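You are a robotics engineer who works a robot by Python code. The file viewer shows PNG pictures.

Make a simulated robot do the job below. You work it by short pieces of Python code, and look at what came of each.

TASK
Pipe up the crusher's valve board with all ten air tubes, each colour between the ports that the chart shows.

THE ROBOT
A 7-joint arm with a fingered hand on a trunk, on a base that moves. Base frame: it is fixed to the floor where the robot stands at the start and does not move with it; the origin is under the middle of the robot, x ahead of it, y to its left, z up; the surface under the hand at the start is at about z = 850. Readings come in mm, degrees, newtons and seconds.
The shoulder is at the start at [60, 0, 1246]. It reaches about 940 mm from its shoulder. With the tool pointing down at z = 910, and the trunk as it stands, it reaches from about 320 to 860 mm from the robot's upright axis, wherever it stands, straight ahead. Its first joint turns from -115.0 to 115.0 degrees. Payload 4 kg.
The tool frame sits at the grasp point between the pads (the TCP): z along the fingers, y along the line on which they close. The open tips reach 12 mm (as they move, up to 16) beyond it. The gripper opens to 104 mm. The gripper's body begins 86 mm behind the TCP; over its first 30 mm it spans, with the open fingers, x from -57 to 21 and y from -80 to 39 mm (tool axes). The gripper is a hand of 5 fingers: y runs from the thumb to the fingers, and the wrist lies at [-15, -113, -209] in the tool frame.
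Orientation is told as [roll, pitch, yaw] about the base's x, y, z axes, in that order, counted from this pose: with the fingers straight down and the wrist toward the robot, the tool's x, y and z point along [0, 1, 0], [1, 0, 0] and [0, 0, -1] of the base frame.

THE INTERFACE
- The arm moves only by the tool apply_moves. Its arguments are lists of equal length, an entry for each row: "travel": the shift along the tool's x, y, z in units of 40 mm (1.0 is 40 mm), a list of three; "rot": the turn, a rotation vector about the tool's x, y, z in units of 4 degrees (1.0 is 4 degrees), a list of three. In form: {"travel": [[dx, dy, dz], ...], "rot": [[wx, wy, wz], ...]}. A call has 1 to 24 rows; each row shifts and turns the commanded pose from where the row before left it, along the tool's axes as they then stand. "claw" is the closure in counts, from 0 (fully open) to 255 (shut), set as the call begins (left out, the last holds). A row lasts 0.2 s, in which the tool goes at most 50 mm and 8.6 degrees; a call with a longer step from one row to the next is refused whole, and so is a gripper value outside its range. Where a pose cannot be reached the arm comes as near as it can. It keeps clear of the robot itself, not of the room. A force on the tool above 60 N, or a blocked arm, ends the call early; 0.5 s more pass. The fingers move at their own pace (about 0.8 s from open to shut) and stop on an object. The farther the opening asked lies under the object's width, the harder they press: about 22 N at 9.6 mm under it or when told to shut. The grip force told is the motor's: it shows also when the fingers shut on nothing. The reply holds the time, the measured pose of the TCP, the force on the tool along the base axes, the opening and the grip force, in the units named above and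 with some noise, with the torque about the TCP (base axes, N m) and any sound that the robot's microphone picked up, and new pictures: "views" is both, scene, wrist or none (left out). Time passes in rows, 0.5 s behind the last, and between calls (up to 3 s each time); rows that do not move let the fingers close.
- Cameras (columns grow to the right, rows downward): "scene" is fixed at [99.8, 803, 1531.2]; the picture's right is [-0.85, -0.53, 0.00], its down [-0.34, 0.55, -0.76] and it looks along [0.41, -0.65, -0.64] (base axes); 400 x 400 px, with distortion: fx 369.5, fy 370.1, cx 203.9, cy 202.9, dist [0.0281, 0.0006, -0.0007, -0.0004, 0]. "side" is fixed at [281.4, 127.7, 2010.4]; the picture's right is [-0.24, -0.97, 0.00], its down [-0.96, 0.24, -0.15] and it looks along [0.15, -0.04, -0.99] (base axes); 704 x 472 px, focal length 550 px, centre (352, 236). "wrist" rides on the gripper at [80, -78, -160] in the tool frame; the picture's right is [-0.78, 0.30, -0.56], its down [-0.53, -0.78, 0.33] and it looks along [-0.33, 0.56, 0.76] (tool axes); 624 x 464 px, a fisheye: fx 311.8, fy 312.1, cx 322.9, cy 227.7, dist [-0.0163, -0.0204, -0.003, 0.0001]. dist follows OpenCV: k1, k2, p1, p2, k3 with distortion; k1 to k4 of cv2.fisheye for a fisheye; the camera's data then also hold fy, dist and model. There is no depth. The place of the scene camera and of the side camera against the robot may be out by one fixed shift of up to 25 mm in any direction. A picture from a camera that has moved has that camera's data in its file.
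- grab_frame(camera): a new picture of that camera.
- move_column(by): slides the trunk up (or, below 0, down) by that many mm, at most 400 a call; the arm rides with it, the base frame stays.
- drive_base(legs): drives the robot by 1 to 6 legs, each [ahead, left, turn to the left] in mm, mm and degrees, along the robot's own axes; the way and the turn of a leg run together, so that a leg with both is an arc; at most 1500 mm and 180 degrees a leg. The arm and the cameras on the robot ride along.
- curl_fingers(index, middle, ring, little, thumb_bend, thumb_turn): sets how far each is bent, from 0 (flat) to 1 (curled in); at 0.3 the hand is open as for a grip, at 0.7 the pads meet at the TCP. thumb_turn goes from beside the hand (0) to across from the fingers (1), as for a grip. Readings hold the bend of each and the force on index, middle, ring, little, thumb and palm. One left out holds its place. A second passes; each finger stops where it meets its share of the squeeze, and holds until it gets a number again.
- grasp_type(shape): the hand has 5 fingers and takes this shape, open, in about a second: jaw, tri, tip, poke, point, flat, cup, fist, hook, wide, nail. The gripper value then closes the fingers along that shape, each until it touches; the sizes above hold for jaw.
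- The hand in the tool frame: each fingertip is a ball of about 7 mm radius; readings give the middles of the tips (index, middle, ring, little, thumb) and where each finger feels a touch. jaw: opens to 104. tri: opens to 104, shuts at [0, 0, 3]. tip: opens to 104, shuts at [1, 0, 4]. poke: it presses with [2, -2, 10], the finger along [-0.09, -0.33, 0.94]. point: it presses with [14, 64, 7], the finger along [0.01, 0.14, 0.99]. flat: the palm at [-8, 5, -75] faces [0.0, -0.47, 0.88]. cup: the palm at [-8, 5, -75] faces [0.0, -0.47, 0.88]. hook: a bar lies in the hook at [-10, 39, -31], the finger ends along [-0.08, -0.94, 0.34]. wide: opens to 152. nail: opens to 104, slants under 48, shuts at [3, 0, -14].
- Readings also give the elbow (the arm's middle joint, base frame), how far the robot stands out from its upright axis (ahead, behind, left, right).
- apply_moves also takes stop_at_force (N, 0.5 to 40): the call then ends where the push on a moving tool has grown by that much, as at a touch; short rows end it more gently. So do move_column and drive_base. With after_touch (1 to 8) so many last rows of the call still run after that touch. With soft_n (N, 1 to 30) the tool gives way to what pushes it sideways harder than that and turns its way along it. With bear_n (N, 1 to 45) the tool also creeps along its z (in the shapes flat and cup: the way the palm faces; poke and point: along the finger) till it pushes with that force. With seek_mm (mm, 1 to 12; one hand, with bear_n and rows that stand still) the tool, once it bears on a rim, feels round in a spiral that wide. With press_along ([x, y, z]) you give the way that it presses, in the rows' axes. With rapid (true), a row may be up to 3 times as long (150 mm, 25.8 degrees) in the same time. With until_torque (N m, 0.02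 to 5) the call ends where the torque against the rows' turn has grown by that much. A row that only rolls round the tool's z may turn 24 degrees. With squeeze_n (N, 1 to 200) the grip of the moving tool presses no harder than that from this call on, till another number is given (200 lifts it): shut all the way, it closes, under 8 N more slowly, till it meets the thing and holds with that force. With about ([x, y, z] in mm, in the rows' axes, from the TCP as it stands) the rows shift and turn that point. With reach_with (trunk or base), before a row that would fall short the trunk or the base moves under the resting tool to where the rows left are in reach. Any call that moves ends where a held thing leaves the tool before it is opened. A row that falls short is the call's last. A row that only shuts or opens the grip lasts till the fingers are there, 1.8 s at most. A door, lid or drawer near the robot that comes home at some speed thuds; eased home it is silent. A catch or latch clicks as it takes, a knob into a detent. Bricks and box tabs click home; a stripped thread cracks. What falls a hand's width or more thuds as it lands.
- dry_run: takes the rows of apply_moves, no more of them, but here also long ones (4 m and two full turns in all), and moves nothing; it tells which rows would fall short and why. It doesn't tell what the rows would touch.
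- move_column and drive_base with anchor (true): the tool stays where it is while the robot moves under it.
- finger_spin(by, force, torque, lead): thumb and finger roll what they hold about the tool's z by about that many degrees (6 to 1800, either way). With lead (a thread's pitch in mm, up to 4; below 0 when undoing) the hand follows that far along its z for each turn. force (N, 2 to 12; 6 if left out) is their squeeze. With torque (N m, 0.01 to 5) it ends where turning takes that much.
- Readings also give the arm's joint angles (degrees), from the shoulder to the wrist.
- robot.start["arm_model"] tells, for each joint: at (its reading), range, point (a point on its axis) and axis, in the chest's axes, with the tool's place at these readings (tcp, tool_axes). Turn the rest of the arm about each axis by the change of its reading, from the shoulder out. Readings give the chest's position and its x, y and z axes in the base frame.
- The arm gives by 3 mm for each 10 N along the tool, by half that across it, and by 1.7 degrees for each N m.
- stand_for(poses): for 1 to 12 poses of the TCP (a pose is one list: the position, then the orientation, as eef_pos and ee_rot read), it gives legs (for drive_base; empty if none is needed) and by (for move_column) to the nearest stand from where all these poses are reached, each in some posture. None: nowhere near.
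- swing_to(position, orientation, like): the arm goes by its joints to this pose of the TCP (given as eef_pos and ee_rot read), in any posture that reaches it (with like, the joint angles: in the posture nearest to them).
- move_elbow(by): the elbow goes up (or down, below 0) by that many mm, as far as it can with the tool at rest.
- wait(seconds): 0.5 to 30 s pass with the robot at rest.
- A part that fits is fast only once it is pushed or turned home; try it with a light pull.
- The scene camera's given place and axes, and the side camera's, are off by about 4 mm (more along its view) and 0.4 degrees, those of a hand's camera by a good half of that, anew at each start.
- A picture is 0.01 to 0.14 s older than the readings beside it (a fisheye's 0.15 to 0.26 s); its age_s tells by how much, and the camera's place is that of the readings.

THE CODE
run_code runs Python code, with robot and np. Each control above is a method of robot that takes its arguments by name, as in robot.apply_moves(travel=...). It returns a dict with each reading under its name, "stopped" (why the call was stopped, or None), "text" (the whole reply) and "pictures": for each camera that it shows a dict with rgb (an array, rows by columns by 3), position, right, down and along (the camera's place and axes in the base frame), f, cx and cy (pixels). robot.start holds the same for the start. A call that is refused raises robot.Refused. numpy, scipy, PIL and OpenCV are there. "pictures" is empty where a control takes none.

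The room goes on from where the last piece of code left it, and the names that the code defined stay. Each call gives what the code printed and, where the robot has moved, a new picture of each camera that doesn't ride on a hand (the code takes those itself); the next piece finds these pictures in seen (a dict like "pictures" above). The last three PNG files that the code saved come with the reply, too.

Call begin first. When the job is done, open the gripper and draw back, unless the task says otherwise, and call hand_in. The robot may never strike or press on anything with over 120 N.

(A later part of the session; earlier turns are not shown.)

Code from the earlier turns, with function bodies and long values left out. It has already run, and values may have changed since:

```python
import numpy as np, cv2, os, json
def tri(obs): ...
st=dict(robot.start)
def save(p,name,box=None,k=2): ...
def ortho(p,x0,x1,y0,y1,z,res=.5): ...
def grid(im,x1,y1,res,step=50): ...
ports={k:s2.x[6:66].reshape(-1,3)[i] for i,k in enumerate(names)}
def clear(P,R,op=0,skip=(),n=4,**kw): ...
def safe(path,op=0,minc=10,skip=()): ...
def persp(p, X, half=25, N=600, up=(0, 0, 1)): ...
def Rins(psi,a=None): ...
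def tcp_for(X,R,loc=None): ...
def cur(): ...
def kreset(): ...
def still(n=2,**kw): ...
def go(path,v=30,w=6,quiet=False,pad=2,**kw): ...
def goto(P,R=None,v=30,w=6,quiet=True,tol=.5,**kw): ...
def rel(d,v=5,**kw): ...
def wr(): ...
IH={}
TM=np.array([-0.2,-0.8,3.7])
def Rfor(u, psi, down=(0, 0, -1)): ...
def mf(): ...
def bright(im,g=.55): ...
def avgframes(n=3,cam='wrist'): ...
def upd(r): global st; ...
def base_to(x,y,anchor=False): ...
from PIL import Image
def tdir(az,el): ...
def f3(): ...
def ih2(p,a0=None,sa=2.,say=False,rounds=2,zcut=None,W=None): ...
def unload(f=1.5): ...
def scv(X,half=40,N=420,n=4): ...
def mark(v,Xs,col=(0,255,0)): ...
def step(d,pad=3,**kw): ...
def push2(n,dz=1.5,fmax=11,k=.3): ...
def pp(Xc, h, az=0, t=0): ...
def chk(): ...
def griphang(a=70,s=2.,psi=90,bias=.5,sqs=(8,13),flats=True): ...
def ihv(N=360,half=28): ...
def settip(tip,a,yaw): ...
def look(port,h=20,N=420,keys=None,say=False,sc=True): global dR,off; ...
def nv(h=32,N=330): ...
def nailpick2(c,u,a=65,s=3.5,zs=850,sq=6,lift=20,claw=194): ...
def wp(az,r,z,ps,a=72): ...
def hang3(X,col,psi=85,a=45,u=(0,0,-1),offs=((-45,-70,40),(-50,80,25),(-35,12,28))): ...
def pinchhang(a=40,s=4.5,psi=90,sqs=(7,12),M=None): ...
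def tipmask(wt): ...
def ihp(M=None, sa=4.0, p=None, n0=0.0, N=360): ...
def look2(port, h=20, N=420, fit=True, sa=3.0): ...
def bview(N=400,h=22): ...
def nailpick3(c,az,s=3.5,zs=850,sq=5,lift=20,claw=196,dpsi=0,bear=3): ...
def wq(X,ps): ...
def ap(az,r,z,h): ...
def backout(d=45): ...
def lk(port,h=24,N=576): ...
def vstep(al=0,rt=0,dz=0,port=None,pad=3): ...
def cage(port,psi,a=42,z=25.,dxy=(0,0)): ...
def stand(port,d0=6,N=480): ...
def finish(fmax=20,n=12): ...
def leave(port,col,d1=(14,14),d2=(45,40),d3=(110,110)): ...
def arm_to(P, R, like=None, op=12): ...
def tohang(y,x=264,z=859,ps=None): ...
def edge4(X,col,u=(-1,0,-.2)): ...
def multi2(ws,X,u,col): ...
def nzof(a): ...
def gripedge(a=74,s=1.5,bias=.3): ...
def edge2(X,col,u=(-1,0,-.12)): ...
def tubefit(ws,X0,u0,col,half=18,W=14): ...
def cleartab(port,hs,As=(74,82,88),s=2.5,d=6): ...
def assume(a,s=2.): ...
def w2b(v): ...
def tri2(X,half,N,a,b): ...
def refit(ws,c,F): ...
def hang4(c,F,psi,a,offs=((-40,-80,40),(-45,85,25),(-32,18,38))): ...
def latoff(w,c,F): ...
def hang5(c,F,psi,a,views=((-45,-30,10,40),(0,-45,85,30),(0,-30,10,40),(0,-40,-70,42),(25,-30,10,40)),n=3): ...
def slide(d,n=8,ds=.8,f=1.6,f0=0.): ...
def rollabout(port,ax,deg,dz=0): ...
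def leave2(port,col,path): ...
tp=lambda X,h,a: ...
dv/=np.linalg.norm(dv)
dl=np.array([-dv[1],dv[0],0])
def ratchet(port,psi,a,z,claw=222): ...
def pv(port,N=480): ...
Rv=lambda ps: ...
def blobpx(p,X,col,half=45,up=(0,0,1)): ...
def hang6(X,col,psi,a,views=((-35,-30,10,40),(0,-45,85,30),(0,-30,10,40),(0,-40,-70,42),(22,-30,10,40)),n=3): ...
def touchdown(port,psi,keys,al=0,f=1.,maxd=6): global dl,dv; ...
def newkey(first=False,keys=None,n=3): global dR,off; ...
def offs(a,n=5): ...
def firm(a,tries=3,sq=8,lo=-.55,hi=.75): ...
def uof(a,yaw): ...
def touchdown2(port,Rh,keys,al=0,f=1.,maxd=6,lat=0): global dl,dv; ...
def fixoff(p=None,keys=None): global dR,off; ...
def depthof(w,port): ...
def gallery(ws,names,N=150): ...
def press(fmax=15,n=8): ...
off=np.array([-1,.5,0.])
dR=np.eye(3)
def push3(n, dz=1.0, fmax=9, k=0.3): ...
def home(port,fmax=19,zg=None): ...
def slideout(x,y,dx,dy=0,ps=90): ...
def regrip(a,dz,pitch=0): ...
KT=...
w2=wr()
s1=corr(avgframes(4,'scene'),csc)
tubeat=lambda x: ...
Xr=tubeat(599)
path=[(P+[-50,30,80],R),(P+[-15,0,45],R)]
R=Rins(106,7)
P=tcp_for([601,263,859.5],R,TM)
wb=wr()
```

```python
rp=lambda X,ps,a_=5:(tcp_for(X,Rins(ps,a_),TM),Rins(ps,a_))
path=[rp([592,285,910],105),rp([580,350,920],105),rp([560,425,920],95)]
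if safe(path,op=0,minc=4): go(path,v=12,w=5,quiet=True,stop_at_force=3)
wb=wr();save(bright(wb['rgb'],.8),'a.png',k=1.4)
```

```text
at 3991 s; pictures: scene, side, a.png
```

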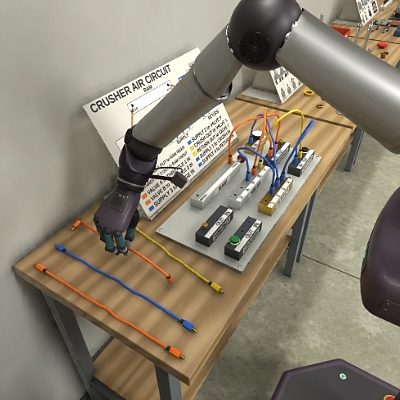

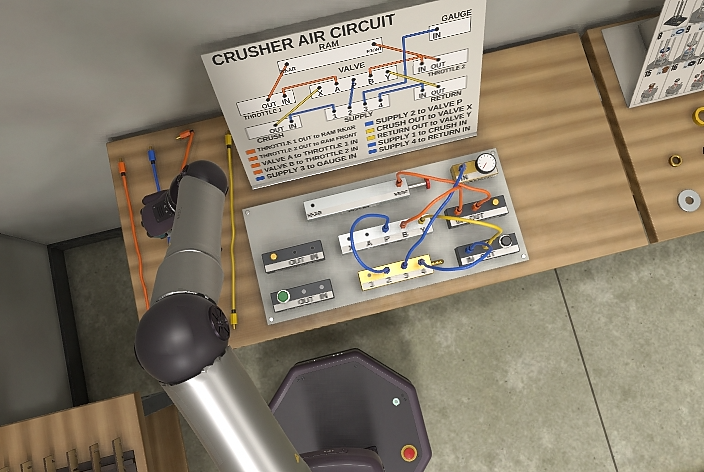

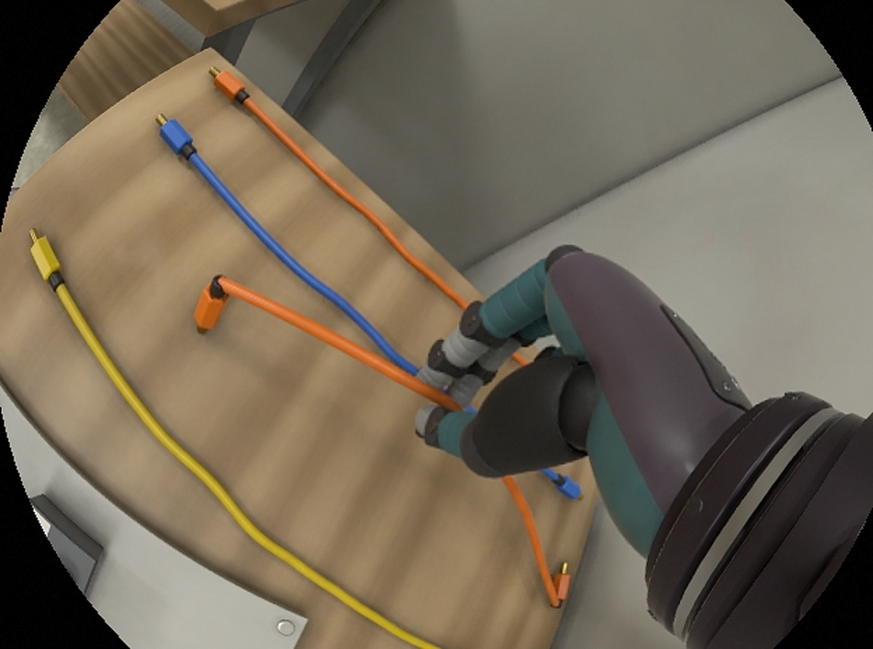

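```python
path=[rp([470,428,918],92),rp([400,428,905],90)]
if safe(path,op=0,minc=4): go(path,v=12,w=5,quiet=True,stop_at_force=3)
wb=wr();save(bright(wb['rgb'],.8),'a.png',k=1.4)
```

```text
at 3998 s; pictures: scene, side, a.png
```

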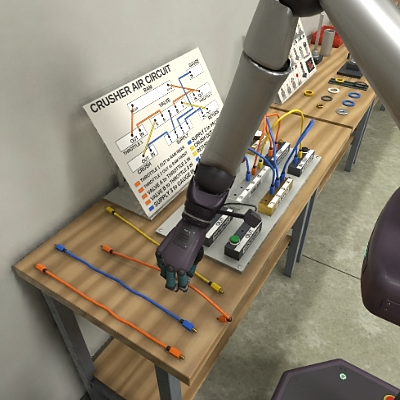

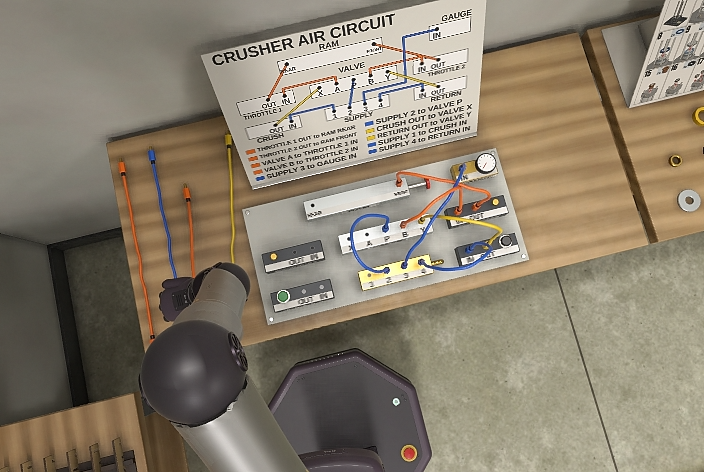

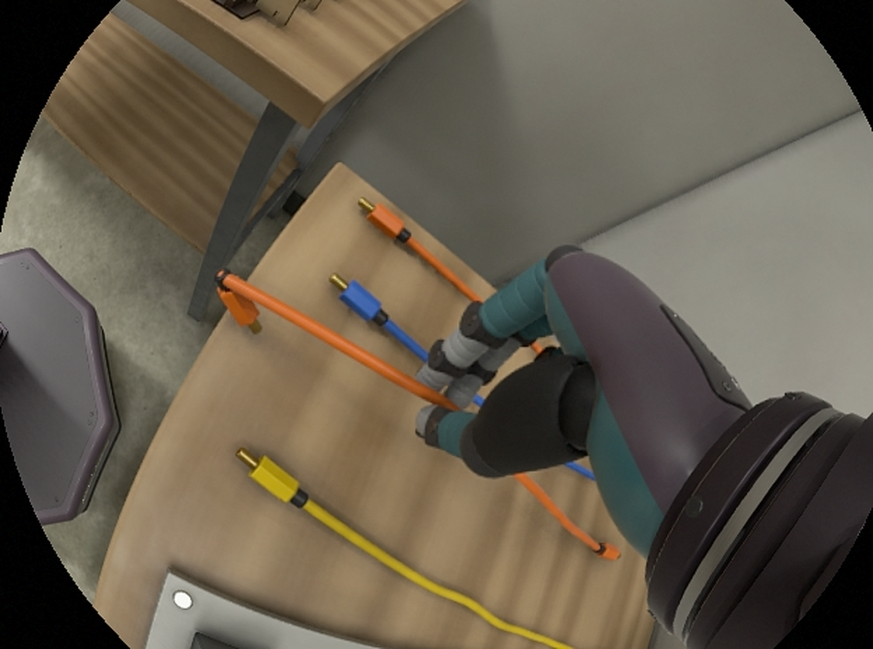

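```python
path=[rp([362,428,895],90,2),rp([360,428,862],90,1)]
if safe(path,op=0,minc=2): go(path,v=8,w=5,quiet=True,stop_at_force=3)
wb=wr();still(6,claw=205,squeeze_n=12);rel([0,0,50],v=10,quiet=True);still(3);wc_=wr()
Image.fromarray(np.hstack([bright(persp(wb,[280,428,850],70,420)['rgb'],.8),bright(persp(wc_,[280,428,850],70,420)['rgb'],.8),bright(scv([280,428,850],70,420)['rgb'],.8)])).save('a.png')
```

```text
at 4006 s; pictures: scene, side, a.png
```

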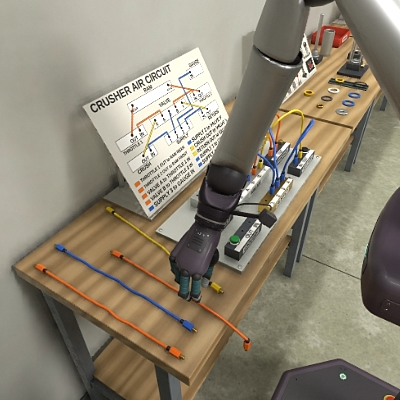

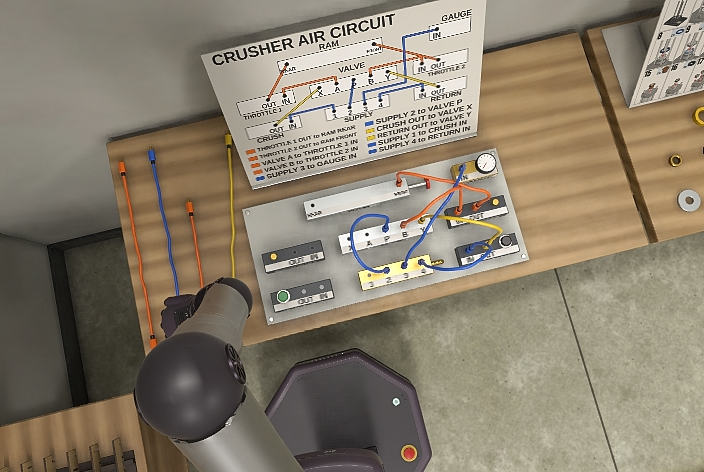

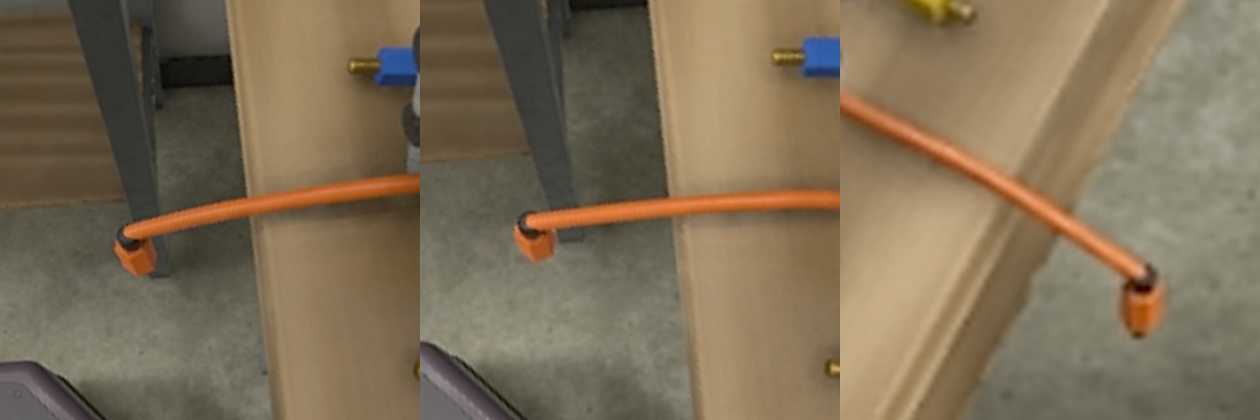

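```python
sc_=scv([280,428,850],70,420);v1=persp(wc_,[280,428,850],70,420)
Xh,e=tri([(sc_,np.array([1141-840,303.])),(v1,np.array([535-420,243.]))]);print(Xh,e)
rel([0,0,30],v=15,quiet=True);base_to(-205,249)
upd(robot.move_column(by=-60,anchor=True));kreset();still(1)
R=Rins(90,78);path=[(tcp_for([200,420,900],Rins(90,40),TM),Rins(90,40)),(tcp_for(Xh+[-40,0,45],R,TM),R)]
if safe(path,op=12,minc=8):
    go(path,v=25,w=8,quiet=True);print(st['joint angles'],st['chest position'])
    ims=hang6(Xh,'o',90,76)
    if ims is not None: Image.fromarray(np.hstack(ims)).save('a.png');print(IH['ec'],IH['eF'][:,2]*100)
```

```text
[244.5 429.7 815.2] [0.8094811303796192, 0.7384783983167079]
base [-202.6, 250.2, 0.1] [207.5, 434.3, 946.7]
[-26.4, 84.5, -0.9, 128.8, -12.3, -113.4, -88.6] [-201.8, 250.4, 1178.9]
multi [245.3 431.8 819.5] u [  -2.7   -0.1 -100. ] px [0.8 0.8 0.3 0.5 0.7] rolls [-18. -19. -20. -24. -20.] e [0.05, 0.07, 0.08, 0.15, 0.14]
refit [245.3 431.8 819.5] [  -2.7   -0.  -100. ] [0.8 0.8 0.3 0.5 0.8] [0.05, 0.07, 0.08, 0.15, 0.14]
flats az 50.249621876843705
[245.3 431.8 819.5] [  -2.7   -0.  -100. ]
at 4028 s; pictures: scene, side, a.png
```

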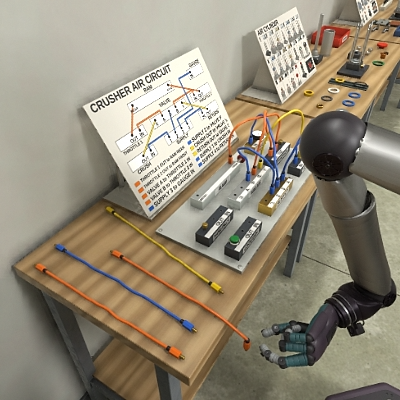

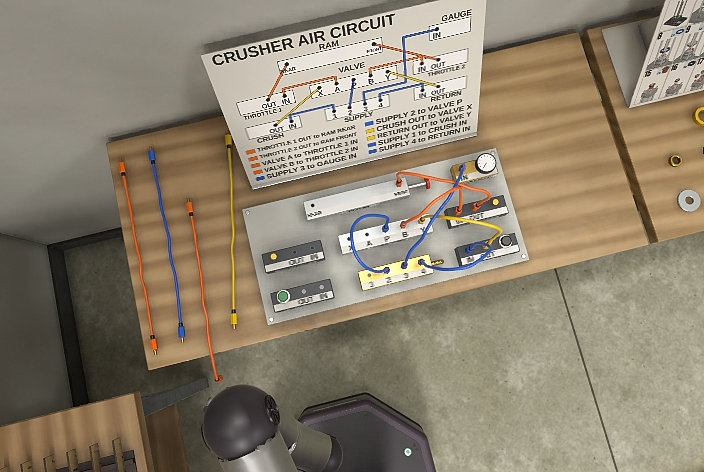

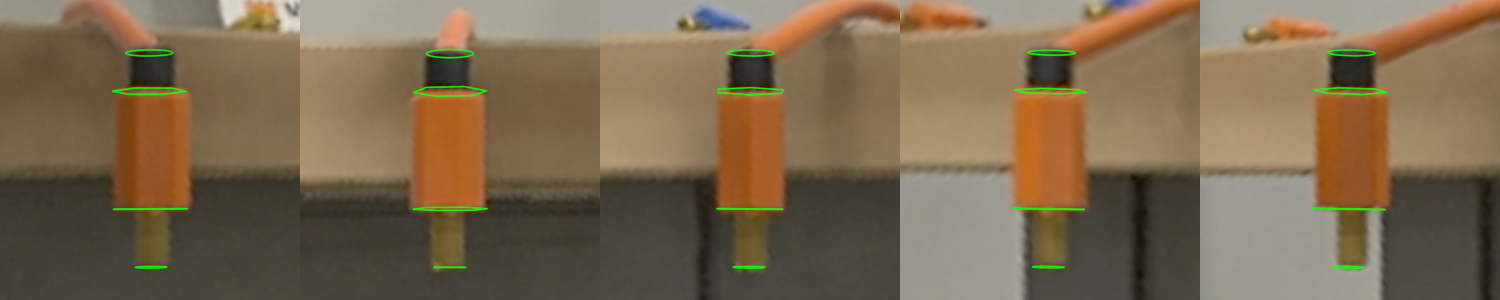

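```python
ims=griphang(78,s=1.8,psi=105,bias=.6,sqs=())
if ims is not None: offs(78);Image.fromarray(np.hstack(ims)).save('a.png')
```

```text
[(42.2, 'thumb', 'table'), (50.7, 'mid', 'table')] [-76.5  -0.5 110.2]
a 77.7 yaw -0.7 s 2.0 c [ 1.8 -1.4  3.9] tip [23.1 -1.6  8.5] e 0.22
feel [ 1.1 -2.1  0.3] [2.1 1.6 4.1]
bend [0.66, 0.67, 0.66] ff [2.1, 1.6, 4.1] tips [[8.7, 11.4, 3.6], [-7.7, 11.4, 3.2], [-0.4, -13.7, 2.8]] ['touch: [[9.0, 6.1, 4.8], [-8.4, 6.2, 1.0], -, -, [-0.3, -7.7, 3.0]]'] F [-0.3, -0.2, -0.5]
a 76.4 yaw -1.7 s 1.9 c [ 1.8 -1.2  3.7] tip [23.  -1.9  8.9] e 0.17
offs [ 1.2 -2.2  0.1] mean -0.21 [2.2 1.5 3.9] [11.4, 10.9, -14.5]
at 4035 s; pictures: scene, side, a.png
```

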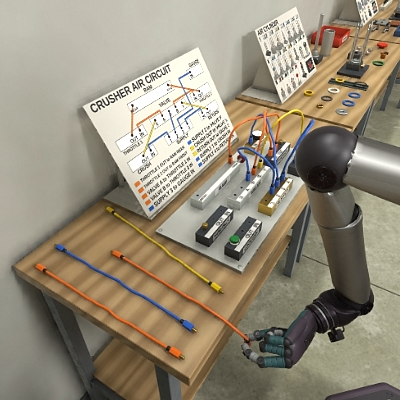

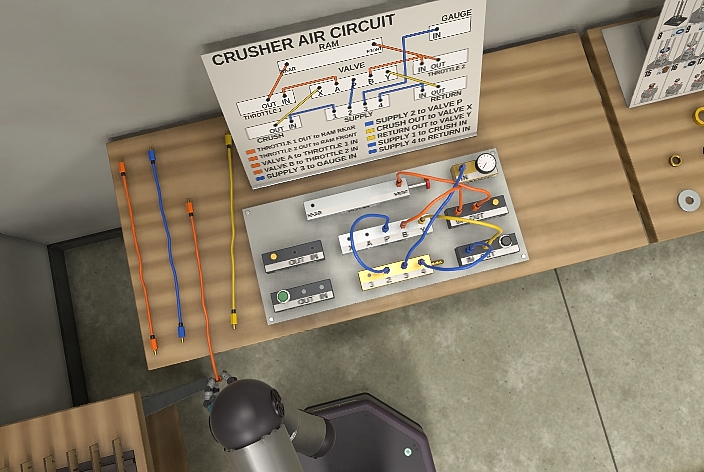

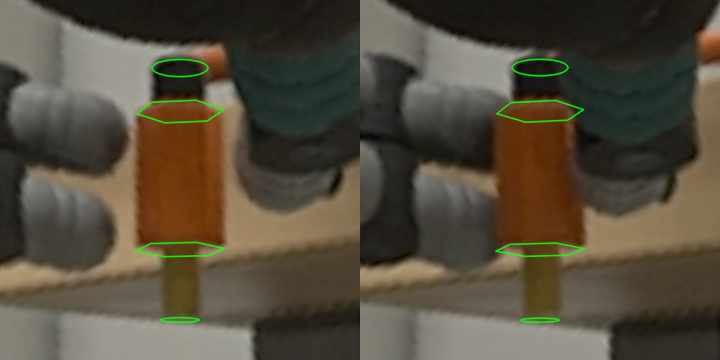

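```python
still(2,squeeze_n=6.5);X=ports['T1OUT']
path=[pp([240,428,885],198),pp([300,370,945],190),pp([400,270,960],185),pp([455,212,946],184)]
if safe(path,op=0,minc=5):
    go(path,v=28,w=6,quiet=True);p=avgframes(2);ih2(p,74,6.);m,Ff=offs(76,3);fixoff(p,KT[-3:-1]);chk()
    c=cur()[0]+off+dR@cur()[1]@IH['c'];tip=cur()[0]+off+dR@cur()[1]@IH['tip']
    Image.fromarray(np.hstack([ihv(420),bright(mark(scv(c,30,420,n=3),[c,tip,2*c-tip]),.7)])).save('a.png')
```

```text
offs [ 1.3 -3.4  0.9] mean -0.07 [3.7 2.3 6.5] [11.4, 10.9, -12.7]
rloc [-2.1  1.1  0.5] [0.29, -0.15, 0.2] n 307 near 62 med px 0.06
ff [3.7, 2.3, 6.5] tips [[8.7, 11.4, 3.6], [-8.6, 10.9, 3.7], [1.3, -12.7, 2.1]] F [ 0.2 -0.1 -0.6] q [8.0, 64.0, -18.0, 97.0, -59.0, -84.0, -55.0]
a 76.0 yaw -1.5 s 1.4 c [ 1.1 -0.8  4.1] tip [22.2 -1.4  9.4] e 0.28
at 4041 s; pictures: scene, side, a.png
```

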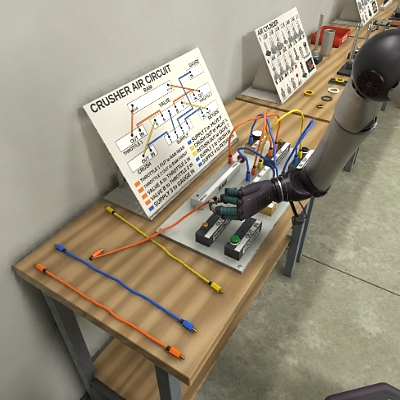

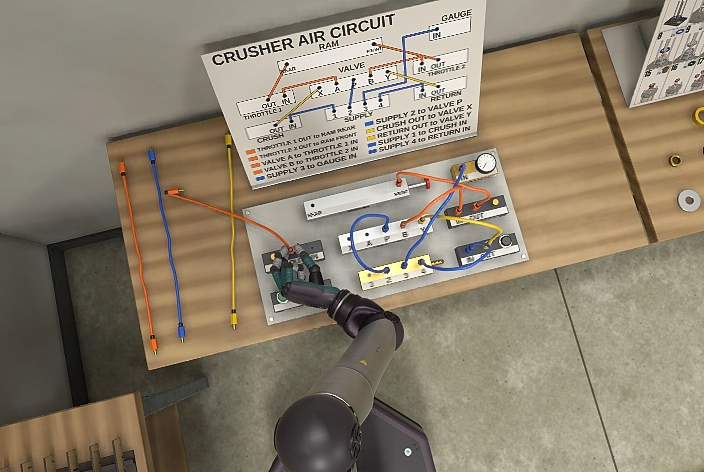

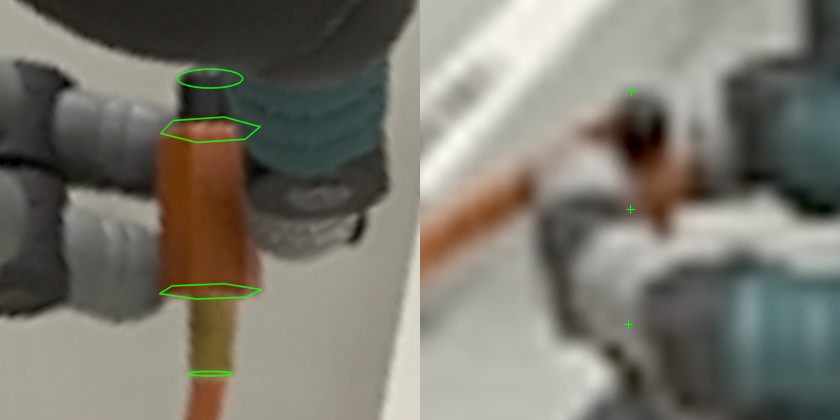

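```python
settip([22.1,-1.4,9.7],75,-1.5);Rh=Rfor(IH['u'],95)
r=touchdown2('T1OUT',Rh,KT[-2:],al=1.0,maxd=7,f=1.3)
if r:
    im=look('T1OUT',h=26,keys=KT[-2:],say=True);offs(76,2);Image.fromarray(np.hstack([r[1],im])).save('a.png')
```

```text
tip-port [ 3.2 -0.3  4.9] tilt [ 0.2 -0.1] F [-0.1 -0.3 -0.4]
lowered 2.8 [-0.7, -0.2, 0.9, 1.4] [-0.2  0.4  1.8]
rloc [-0.6  0.8  1.6] [0.23, -0.33, -0.26] n 228 near 59 med px 0.07
tip-port [ 0.1  0.7 -1.2] tilt [ 0.2 -0.1] F [-0.2  0.4  1.8]
offs [ 1.4 -2.1  1.1] mean 0.36 [4.  2.  6.3] [11.4, 10.6, -12.7]
at 4047 s; pictures: scene, side, a.png
```

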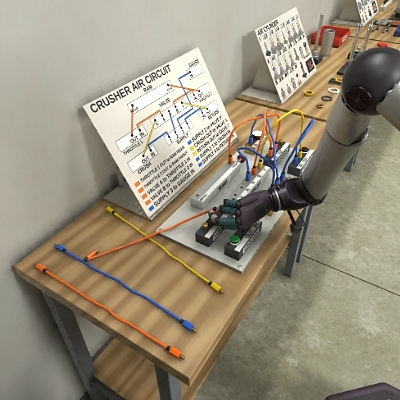

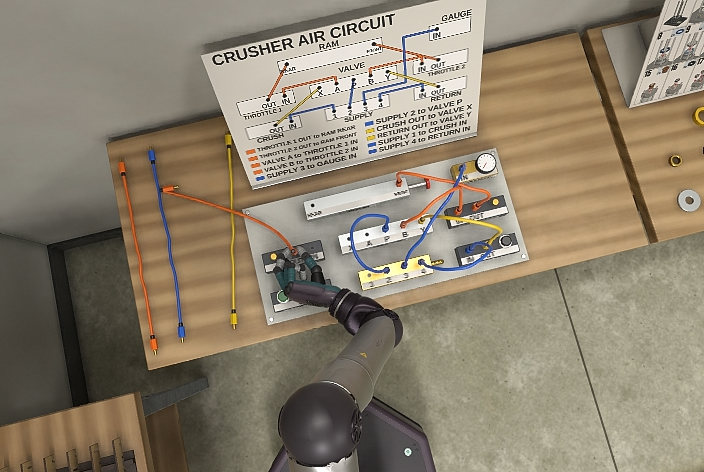

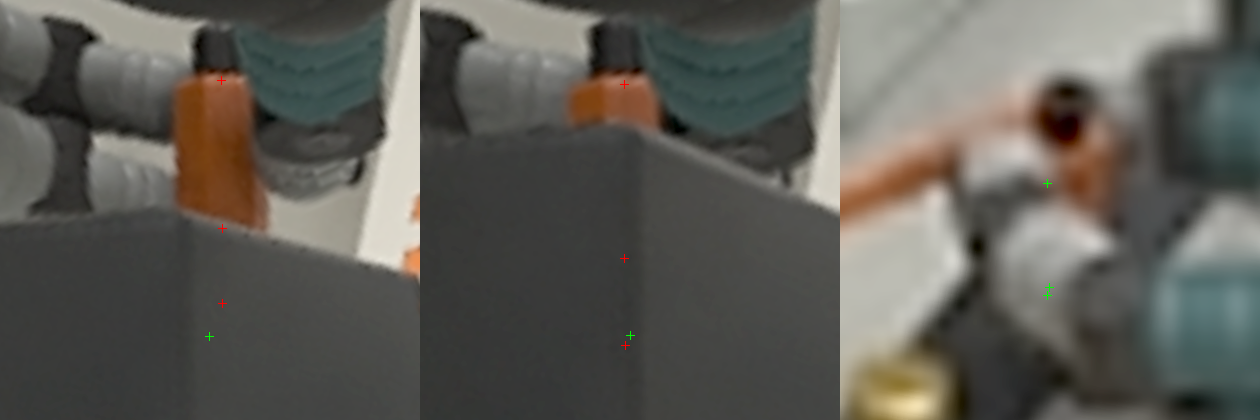

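```python
def peck(ds,up=2.4,f=1.5,f0=-.3):
    # lift, shift, lower to the same force; z is counted from the first contact
    z=0
    for d in ds:
        step([0,0,up],pad=0);step([d[0],d[1],0],pad=1);z+=up;o=[];step([0,0,-(up-.8)],pad=2);z-=up-.8
        for k in range(6):
            step([0,0,-.8],pad=3);z-=.8;F_=mf();o.append(F_.round(1).tolist())
            if F_[2]-f0>f: break
        print(np.round(d[:2],1),'z %.1f'%z,o)
        if z<-1.5: return True
    return False
r=peck([dv*1.3-dl*.5,dv*1.3,dv*1.3,dv*1.3]);print(r)
im=look('T1OUT',h=26,keys=KT[-2:],say=True);offs(76,2);Image.fromarray(im).save('a.png')
```

```text
[1.4 0.2] z 0.0 [[-1.4, 0.4, 2.5]]
[1.1 0.6] z 0.0 [[-1.6, -0.7, 1.4]]
[1.1 0.6] z 0.0 [[-0.3, 0.4, 3.7]]
[1.1 0.6] z 0.0 [[-1.3, 0.2, 4.0]]
False
rloc [-0.1  0.2  2.7] [0.28, -0.41, -0.22] n 228 near 59 med px 0.07
tip-port [5.5 2.4 0. ] tilt [ 0.3 -0.1] F [-1.3  0.2  4. ]
offs [ 0.6 -2.2 -1.4] mean -1.08 [4.4 2.7 6.3] [11.4, 11.0, -13.2]
at 4061 s; pictures: scene, side, a.png
```

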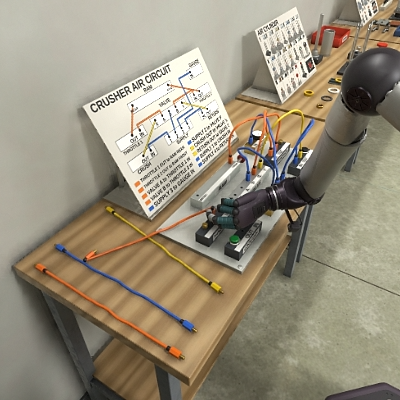

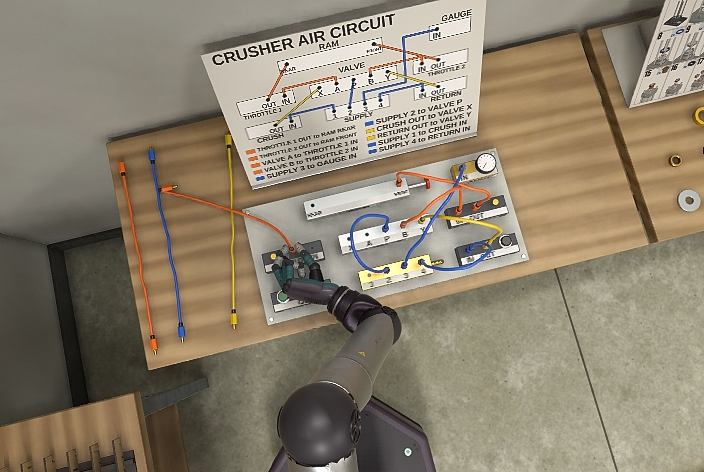

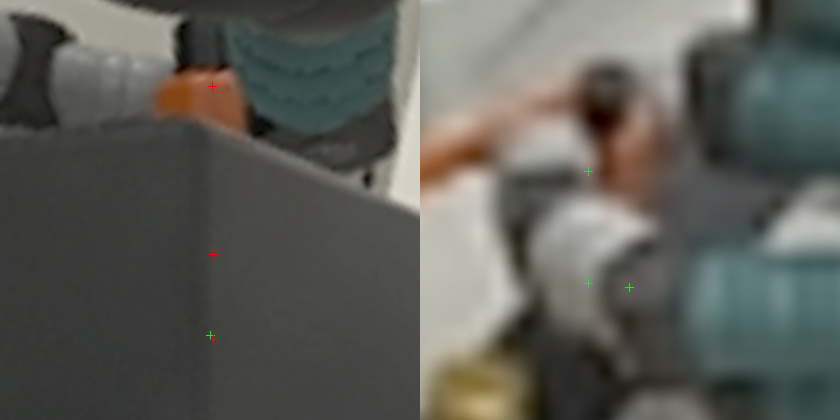

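```python
step([0,0,5],pad=1);rel([-4,-2,20],v=10,quiet=True);p=avgframes(2);ih2(p,76,4.);im0=ihv(420);offs(76,2)
Rh=Rfor(IH['u'],95)
r=touchdown2('T1OUT',Rh,KT[-2:],al=.3,maxd=7,f=1.3)
if r:
    im=look('T1OUT',h=26,keys=KT[-2:],say=True);Image.fromarray(np.hstack([im0,r[1],im])).save('a.png')
```

```text
a 74.0 yaw -3.4 s 1.6 c [ 1.4 -0.6  4.2] tip [22.3 -1.9 10.2] e 0.23
offs [ 1.1 -2.2 -1.6] mean -1.09 [3.8 2.1 6.4] [11.4, 11.0, -13.3]
tip-port [-0.8  0.6  2.1] tilt [-0.1  0. ] F [ 0.5 -0.2  0. ]
lowered 2.1 [0.5, 1.1, 1.4] [-0.2  0.1  0.9]
rloc [-1.4  0.5  0.7] [0.28, -0.29, 0.05] n 228 near 59 med px 0.07
tip-port [ 0.2 -0.  -0.9] tilt [-0.1  0. ] F [-0.2  0.1  0.9]
at 4068 s; pictures: scene, side, a.png
```

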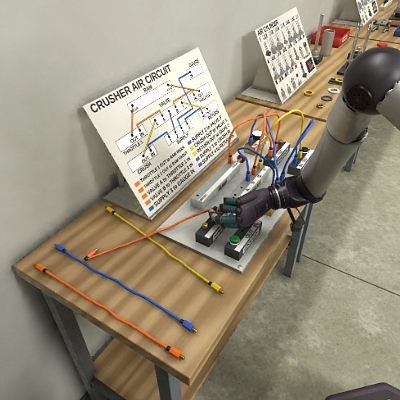

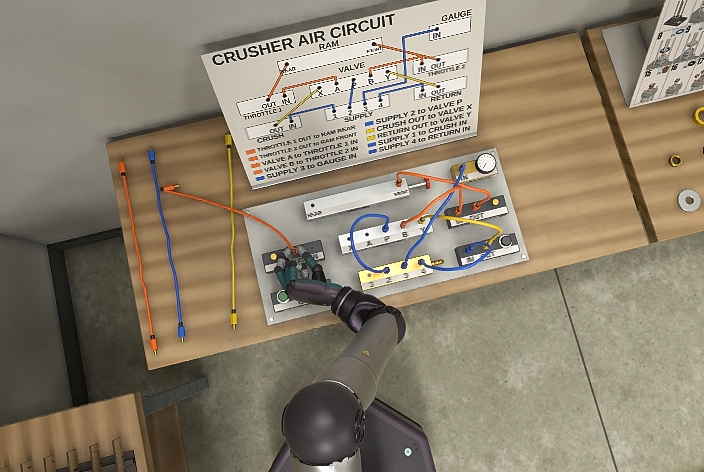

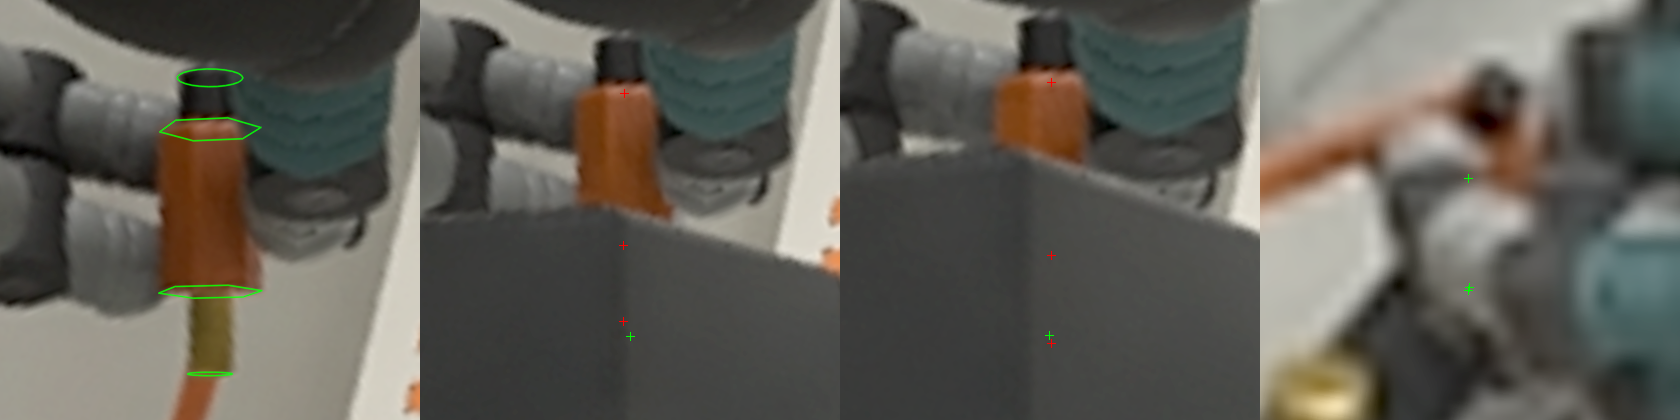

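```python
r=push3(3,fmax=5);still(2,squeeze_n=10);r=push3(5,fmax=9);print(r)
im=look('T1OUT',h=26,keys=KT[-2:],say=True);offs(76,2);Image.fromarray(im).save('a.png');print('grip',cur()[0]+off+dR@cur()[1]@TM-X)
```

```text
1.0 [ 0.4 -0.1  1.6]  | 2.0 [-0.3  0.4  2.9]  | 3.0 [-0.6  0.7  3.8]  | 
1.0 [-0.8  1.   3. ]  | 2.0 [-0.9  0.6  4.5]  | 3.0 [-0.6  1.   5. ]  | 4.0 [-0.5  1.3  6.4]  | 5.0 [0.1 1.  7.3]  | 
5.0
rloc [-0.9  1.   2.8] [0.4, -0.4, 0.06] n 208 near 57 med px 0.07
tip-port [-0.1  0.8 -6.5] tilt [0.  0.1] F [0.1 1.  7.3]
offs [ 2.4 -2.8 -4. ] mean -2.10 [5.4 4.5 8.4] [11.4, 9.3, -11.6]
grip [-0.2  0.5 17.2]
at 4077 s; pictures: scene, side, a.png
```

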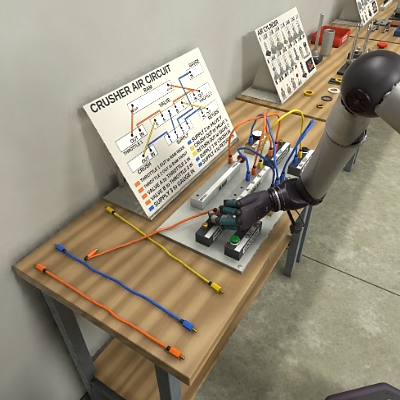

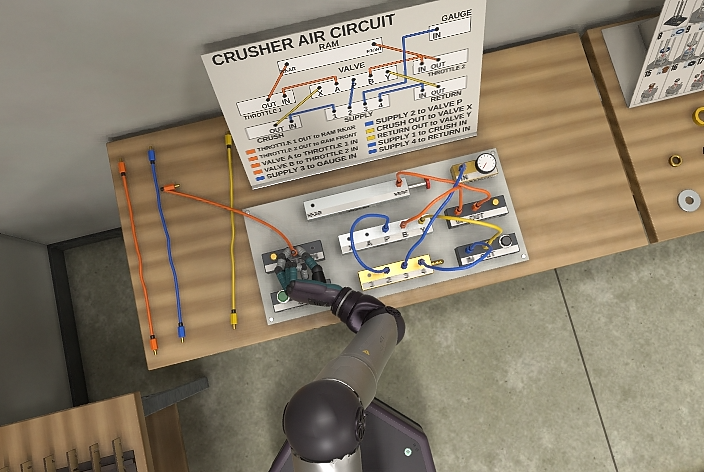

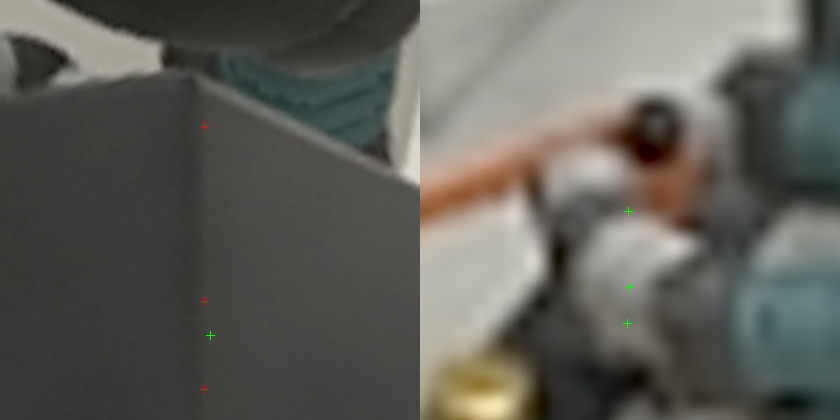

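```python
push2(1,1.2,10,k=0.);unload();KEYSET=KT[:3]
im=cage('T1OUT',97,44,24.5)
if im is not None: Image.fromarray(im).save('a.png')
```

```text
1.2 [-0.4  0.9  8.1] [5.6, 4.6, 8.5]  | 
unloaded [ 0.2  0.7 -2. ]
rloc [-0.1  0.9  0.7] [0.24, -0.04, -0.05] n 470 near 203 med px 0.12
T1OUT depth 5.5 lean [-1.9 -0.1] e 0.19 grip z 21.5 axis-grip [-0.2  1.2  0. ]
at 4084 s; pictures: scene, side, a.png
```

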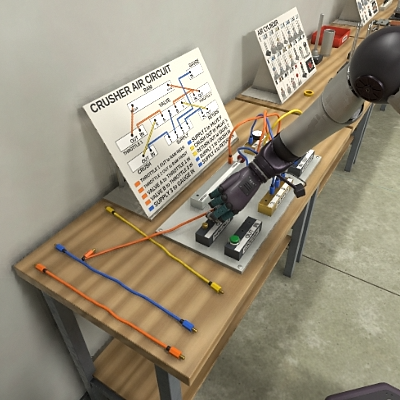

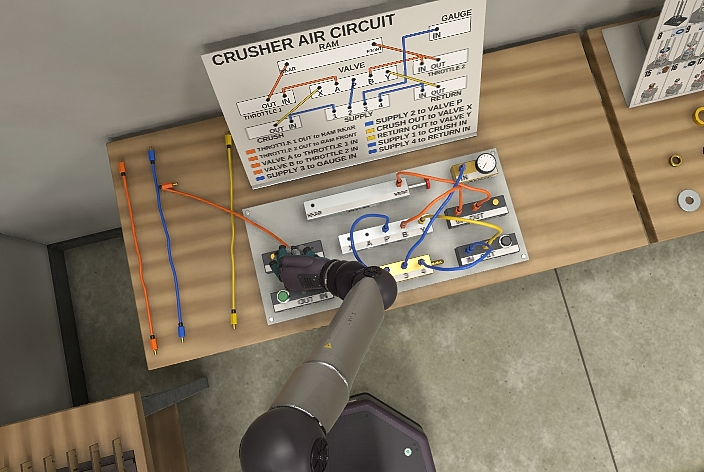

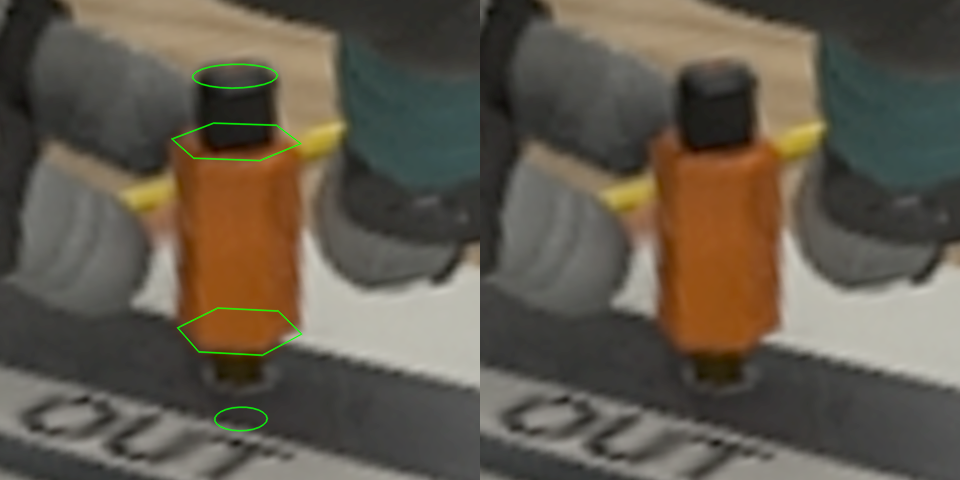

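```python
r=home('T1OUT')
if r: print(r[0]);Image.fromarray(r[1]).save('a.png')
```

```text
bend [0.69, 0.7, 0.65] ff [2.0, 1.5, 4.4] tips [[8.8, 8.4, 3.6], [-9.0, 5.1, 4.5], [0.6, -15.8, 2.5]] ['touch: [[8.1, 1.8, 5.0], [-5.5, 1.4, 3.9], -, -, [0.8, -10.4, 2.0]]'] F [0.8, 0.0, 0.3]
rloc [-0.8  0.7  0.5] [0.27, -0.05, -0.01] n 476 near 204 med px 0.12
T1OUT depth 5.9 lean [ 3.4 -0.7] e 0.18 grip z 25.0 axis-grip [ 3. -1.  0.]
[0.8 1.2 3.1] [] [7.1, 15.4, 14.7]
1.4 [0.7 2.1 4.7] [10.6, 7.3, 16.3]  | 2.8 [0.2 2.3 8.4] [11.3, 8.3, 16.6]  | 4.2 [-0.1  2.1 11.3] [11.5, 9.4, 17.2]  | 5.6 [-0.4  2.1 13.5] [11.8, 10.3, 17.9]  | 7.0 [-0.2  2.5 15.1] [12.3, 11.2, 17.8]  | 8.4 [-1.1  1.6 17.8] [13.0, 12.1, 18.2]  | !! 4095.9 [-2.0, 1.6, 19.9] None
9.8 [-0.6  2.5 19.3] [13.2, 12.9, 18.1]  | 
False
at 4096 s; pictures: scene, side, a.png
```

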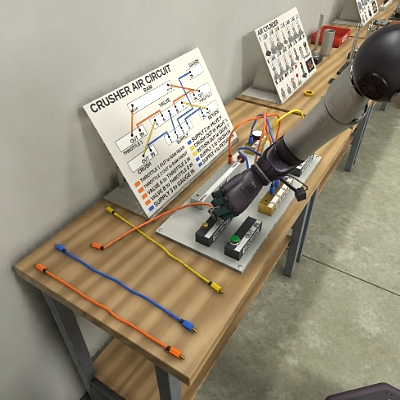

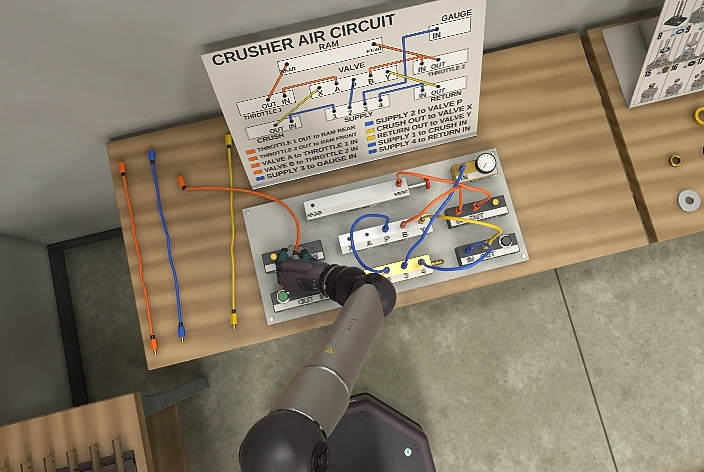

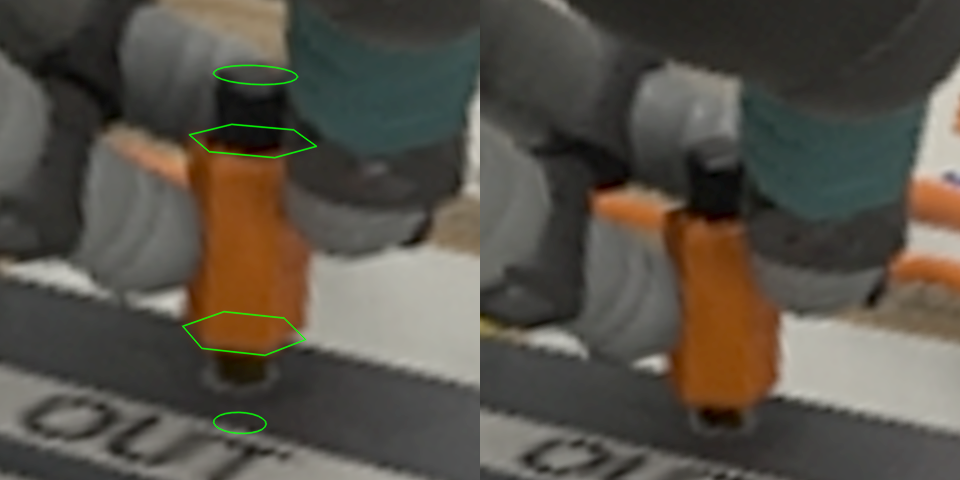

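```python
unload(2.5);still(5,claw=212,squeeze_n=14);still(2);im=stand('T1OUT',d0=7);Image.fromarray(np.hstack([im,bright(scv(X+[0,0,20],50,480)['rgb'],.8)])).save('a.png');f3()
```

```text
unloaded [0.5 2.6 0.7]
rloc [-0.8 -0.5 -0.9] [0.19, -0.07, -0.11] n 486 near 204 med px 0.12
T1OUT depth 6.6 lean [3.4 3.6] e 0.21 grip z 25.2 axis-grip [2.7 1.2 0. ]
bend [0.63, 0.63, 0.62] ff [0.0, 0.0, 0.1] tips [[8.7, 15.4, 4.1], [-8.7, 15.2, 4.1], [-0.4, -16.9, 2.3]] [] F [-0.2, -0.4, 0.0]
at 4102 s; pictures: scene, side, a.png
```

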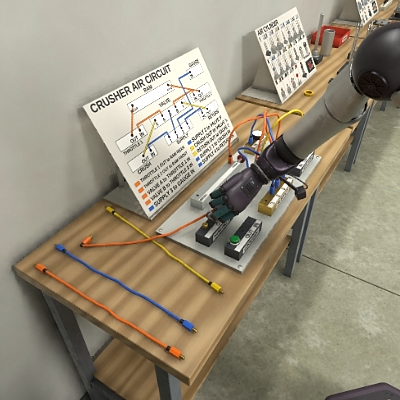

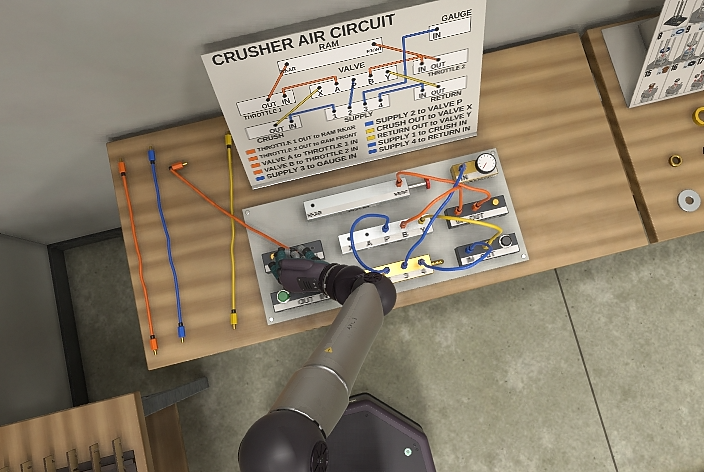

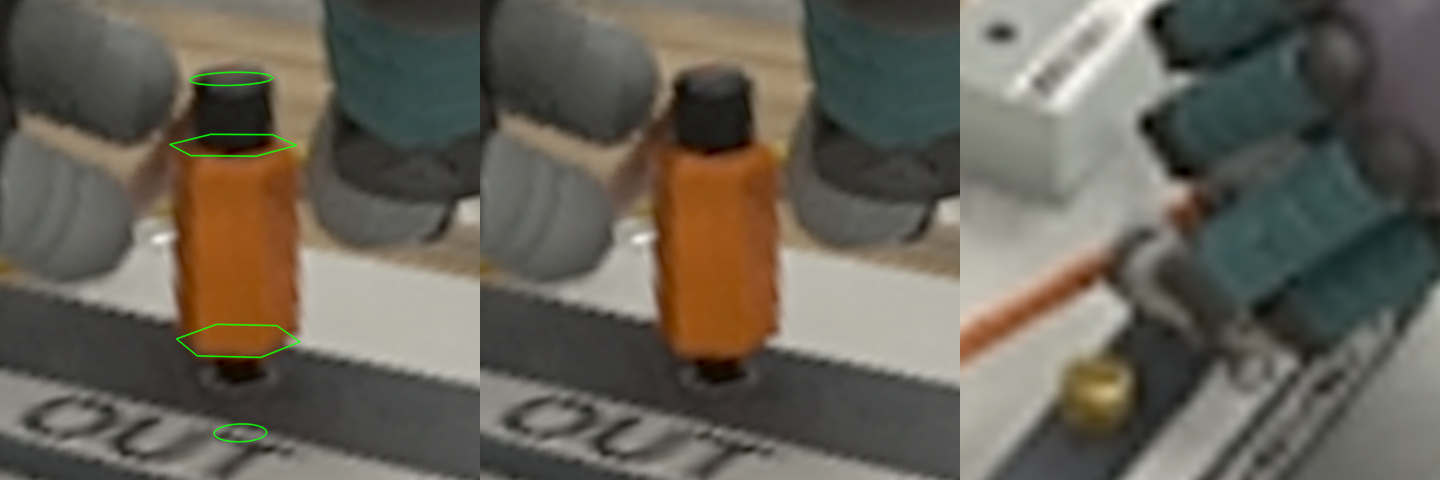

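```python
im0=cage('T1OUT',109,48,22.5,dxy=(0,0))
if im0 is not None:
    r=home('T1OUT',fmax=17,zg=21.)
    if r: print(r[0]);Image.fromarray(np.hstack([im0[:,:480],r[1]])).save('a.png')
```

```text
rloc [-0.6  0.9  0.3] [0.11, -0.06, 0.02] n 321 near 122 med px 0.13
T1OUT depth 6.7 lean [2.6 5.4] e 0.19 grip z 22.2 axis-grip [1.2 2.8 0. ]
bend [0.69, 0.7, 0.65] ff [1.8, 1.9, 3.4] tips [[9.1, 9.2, 3.9], [-9.0, 5.8, 4.6], [0.0, -14.5, 2.9]] ['touch: [[8.3, 2.5, 4.5], [-4.7, 2.9, 1.2], -, -, [0.0, -9.0, 2.6]]'] F [-1.4, 1.0, 0.6]
rloc [-0.6  1.5  0.5] [0.14, -0.03, 0.03] n 321 near 125 med px 0.12
T1OUT depth 6.7 lean [3.4 1.9] e 0.15 grip z 21.8 axis-grip [ 1.4 -0.9  0. ]
[-0.2  1.   0.5] [] [7.1, 4.4, 10.6]
1.4 [-0.2  1.5  3.6] [11.0, 3.9, 15.3]  | 2.8 [-0.6  1.1  6.8] [11.0, 4.8, 15.5]  | 4.2 [-0.6  1.1  8.7] [11.1, 5.8, 15.7]  | 5.6 [-1.3  1.4 11.2] [11.2, 6.8, 16.5]  | 7.0 [-1.1  1.7 15. ] [11.3, 8.3, 16.9]  | 8.4 [-1.5  1.5 15.9] [11.1, 8.6, 16.9]  | 9.8 [-0.9  1.4 17.6] [11.2, 9.5, 17.3]  | 
False
at 4116 s; pictures: scene, side, a.png
```

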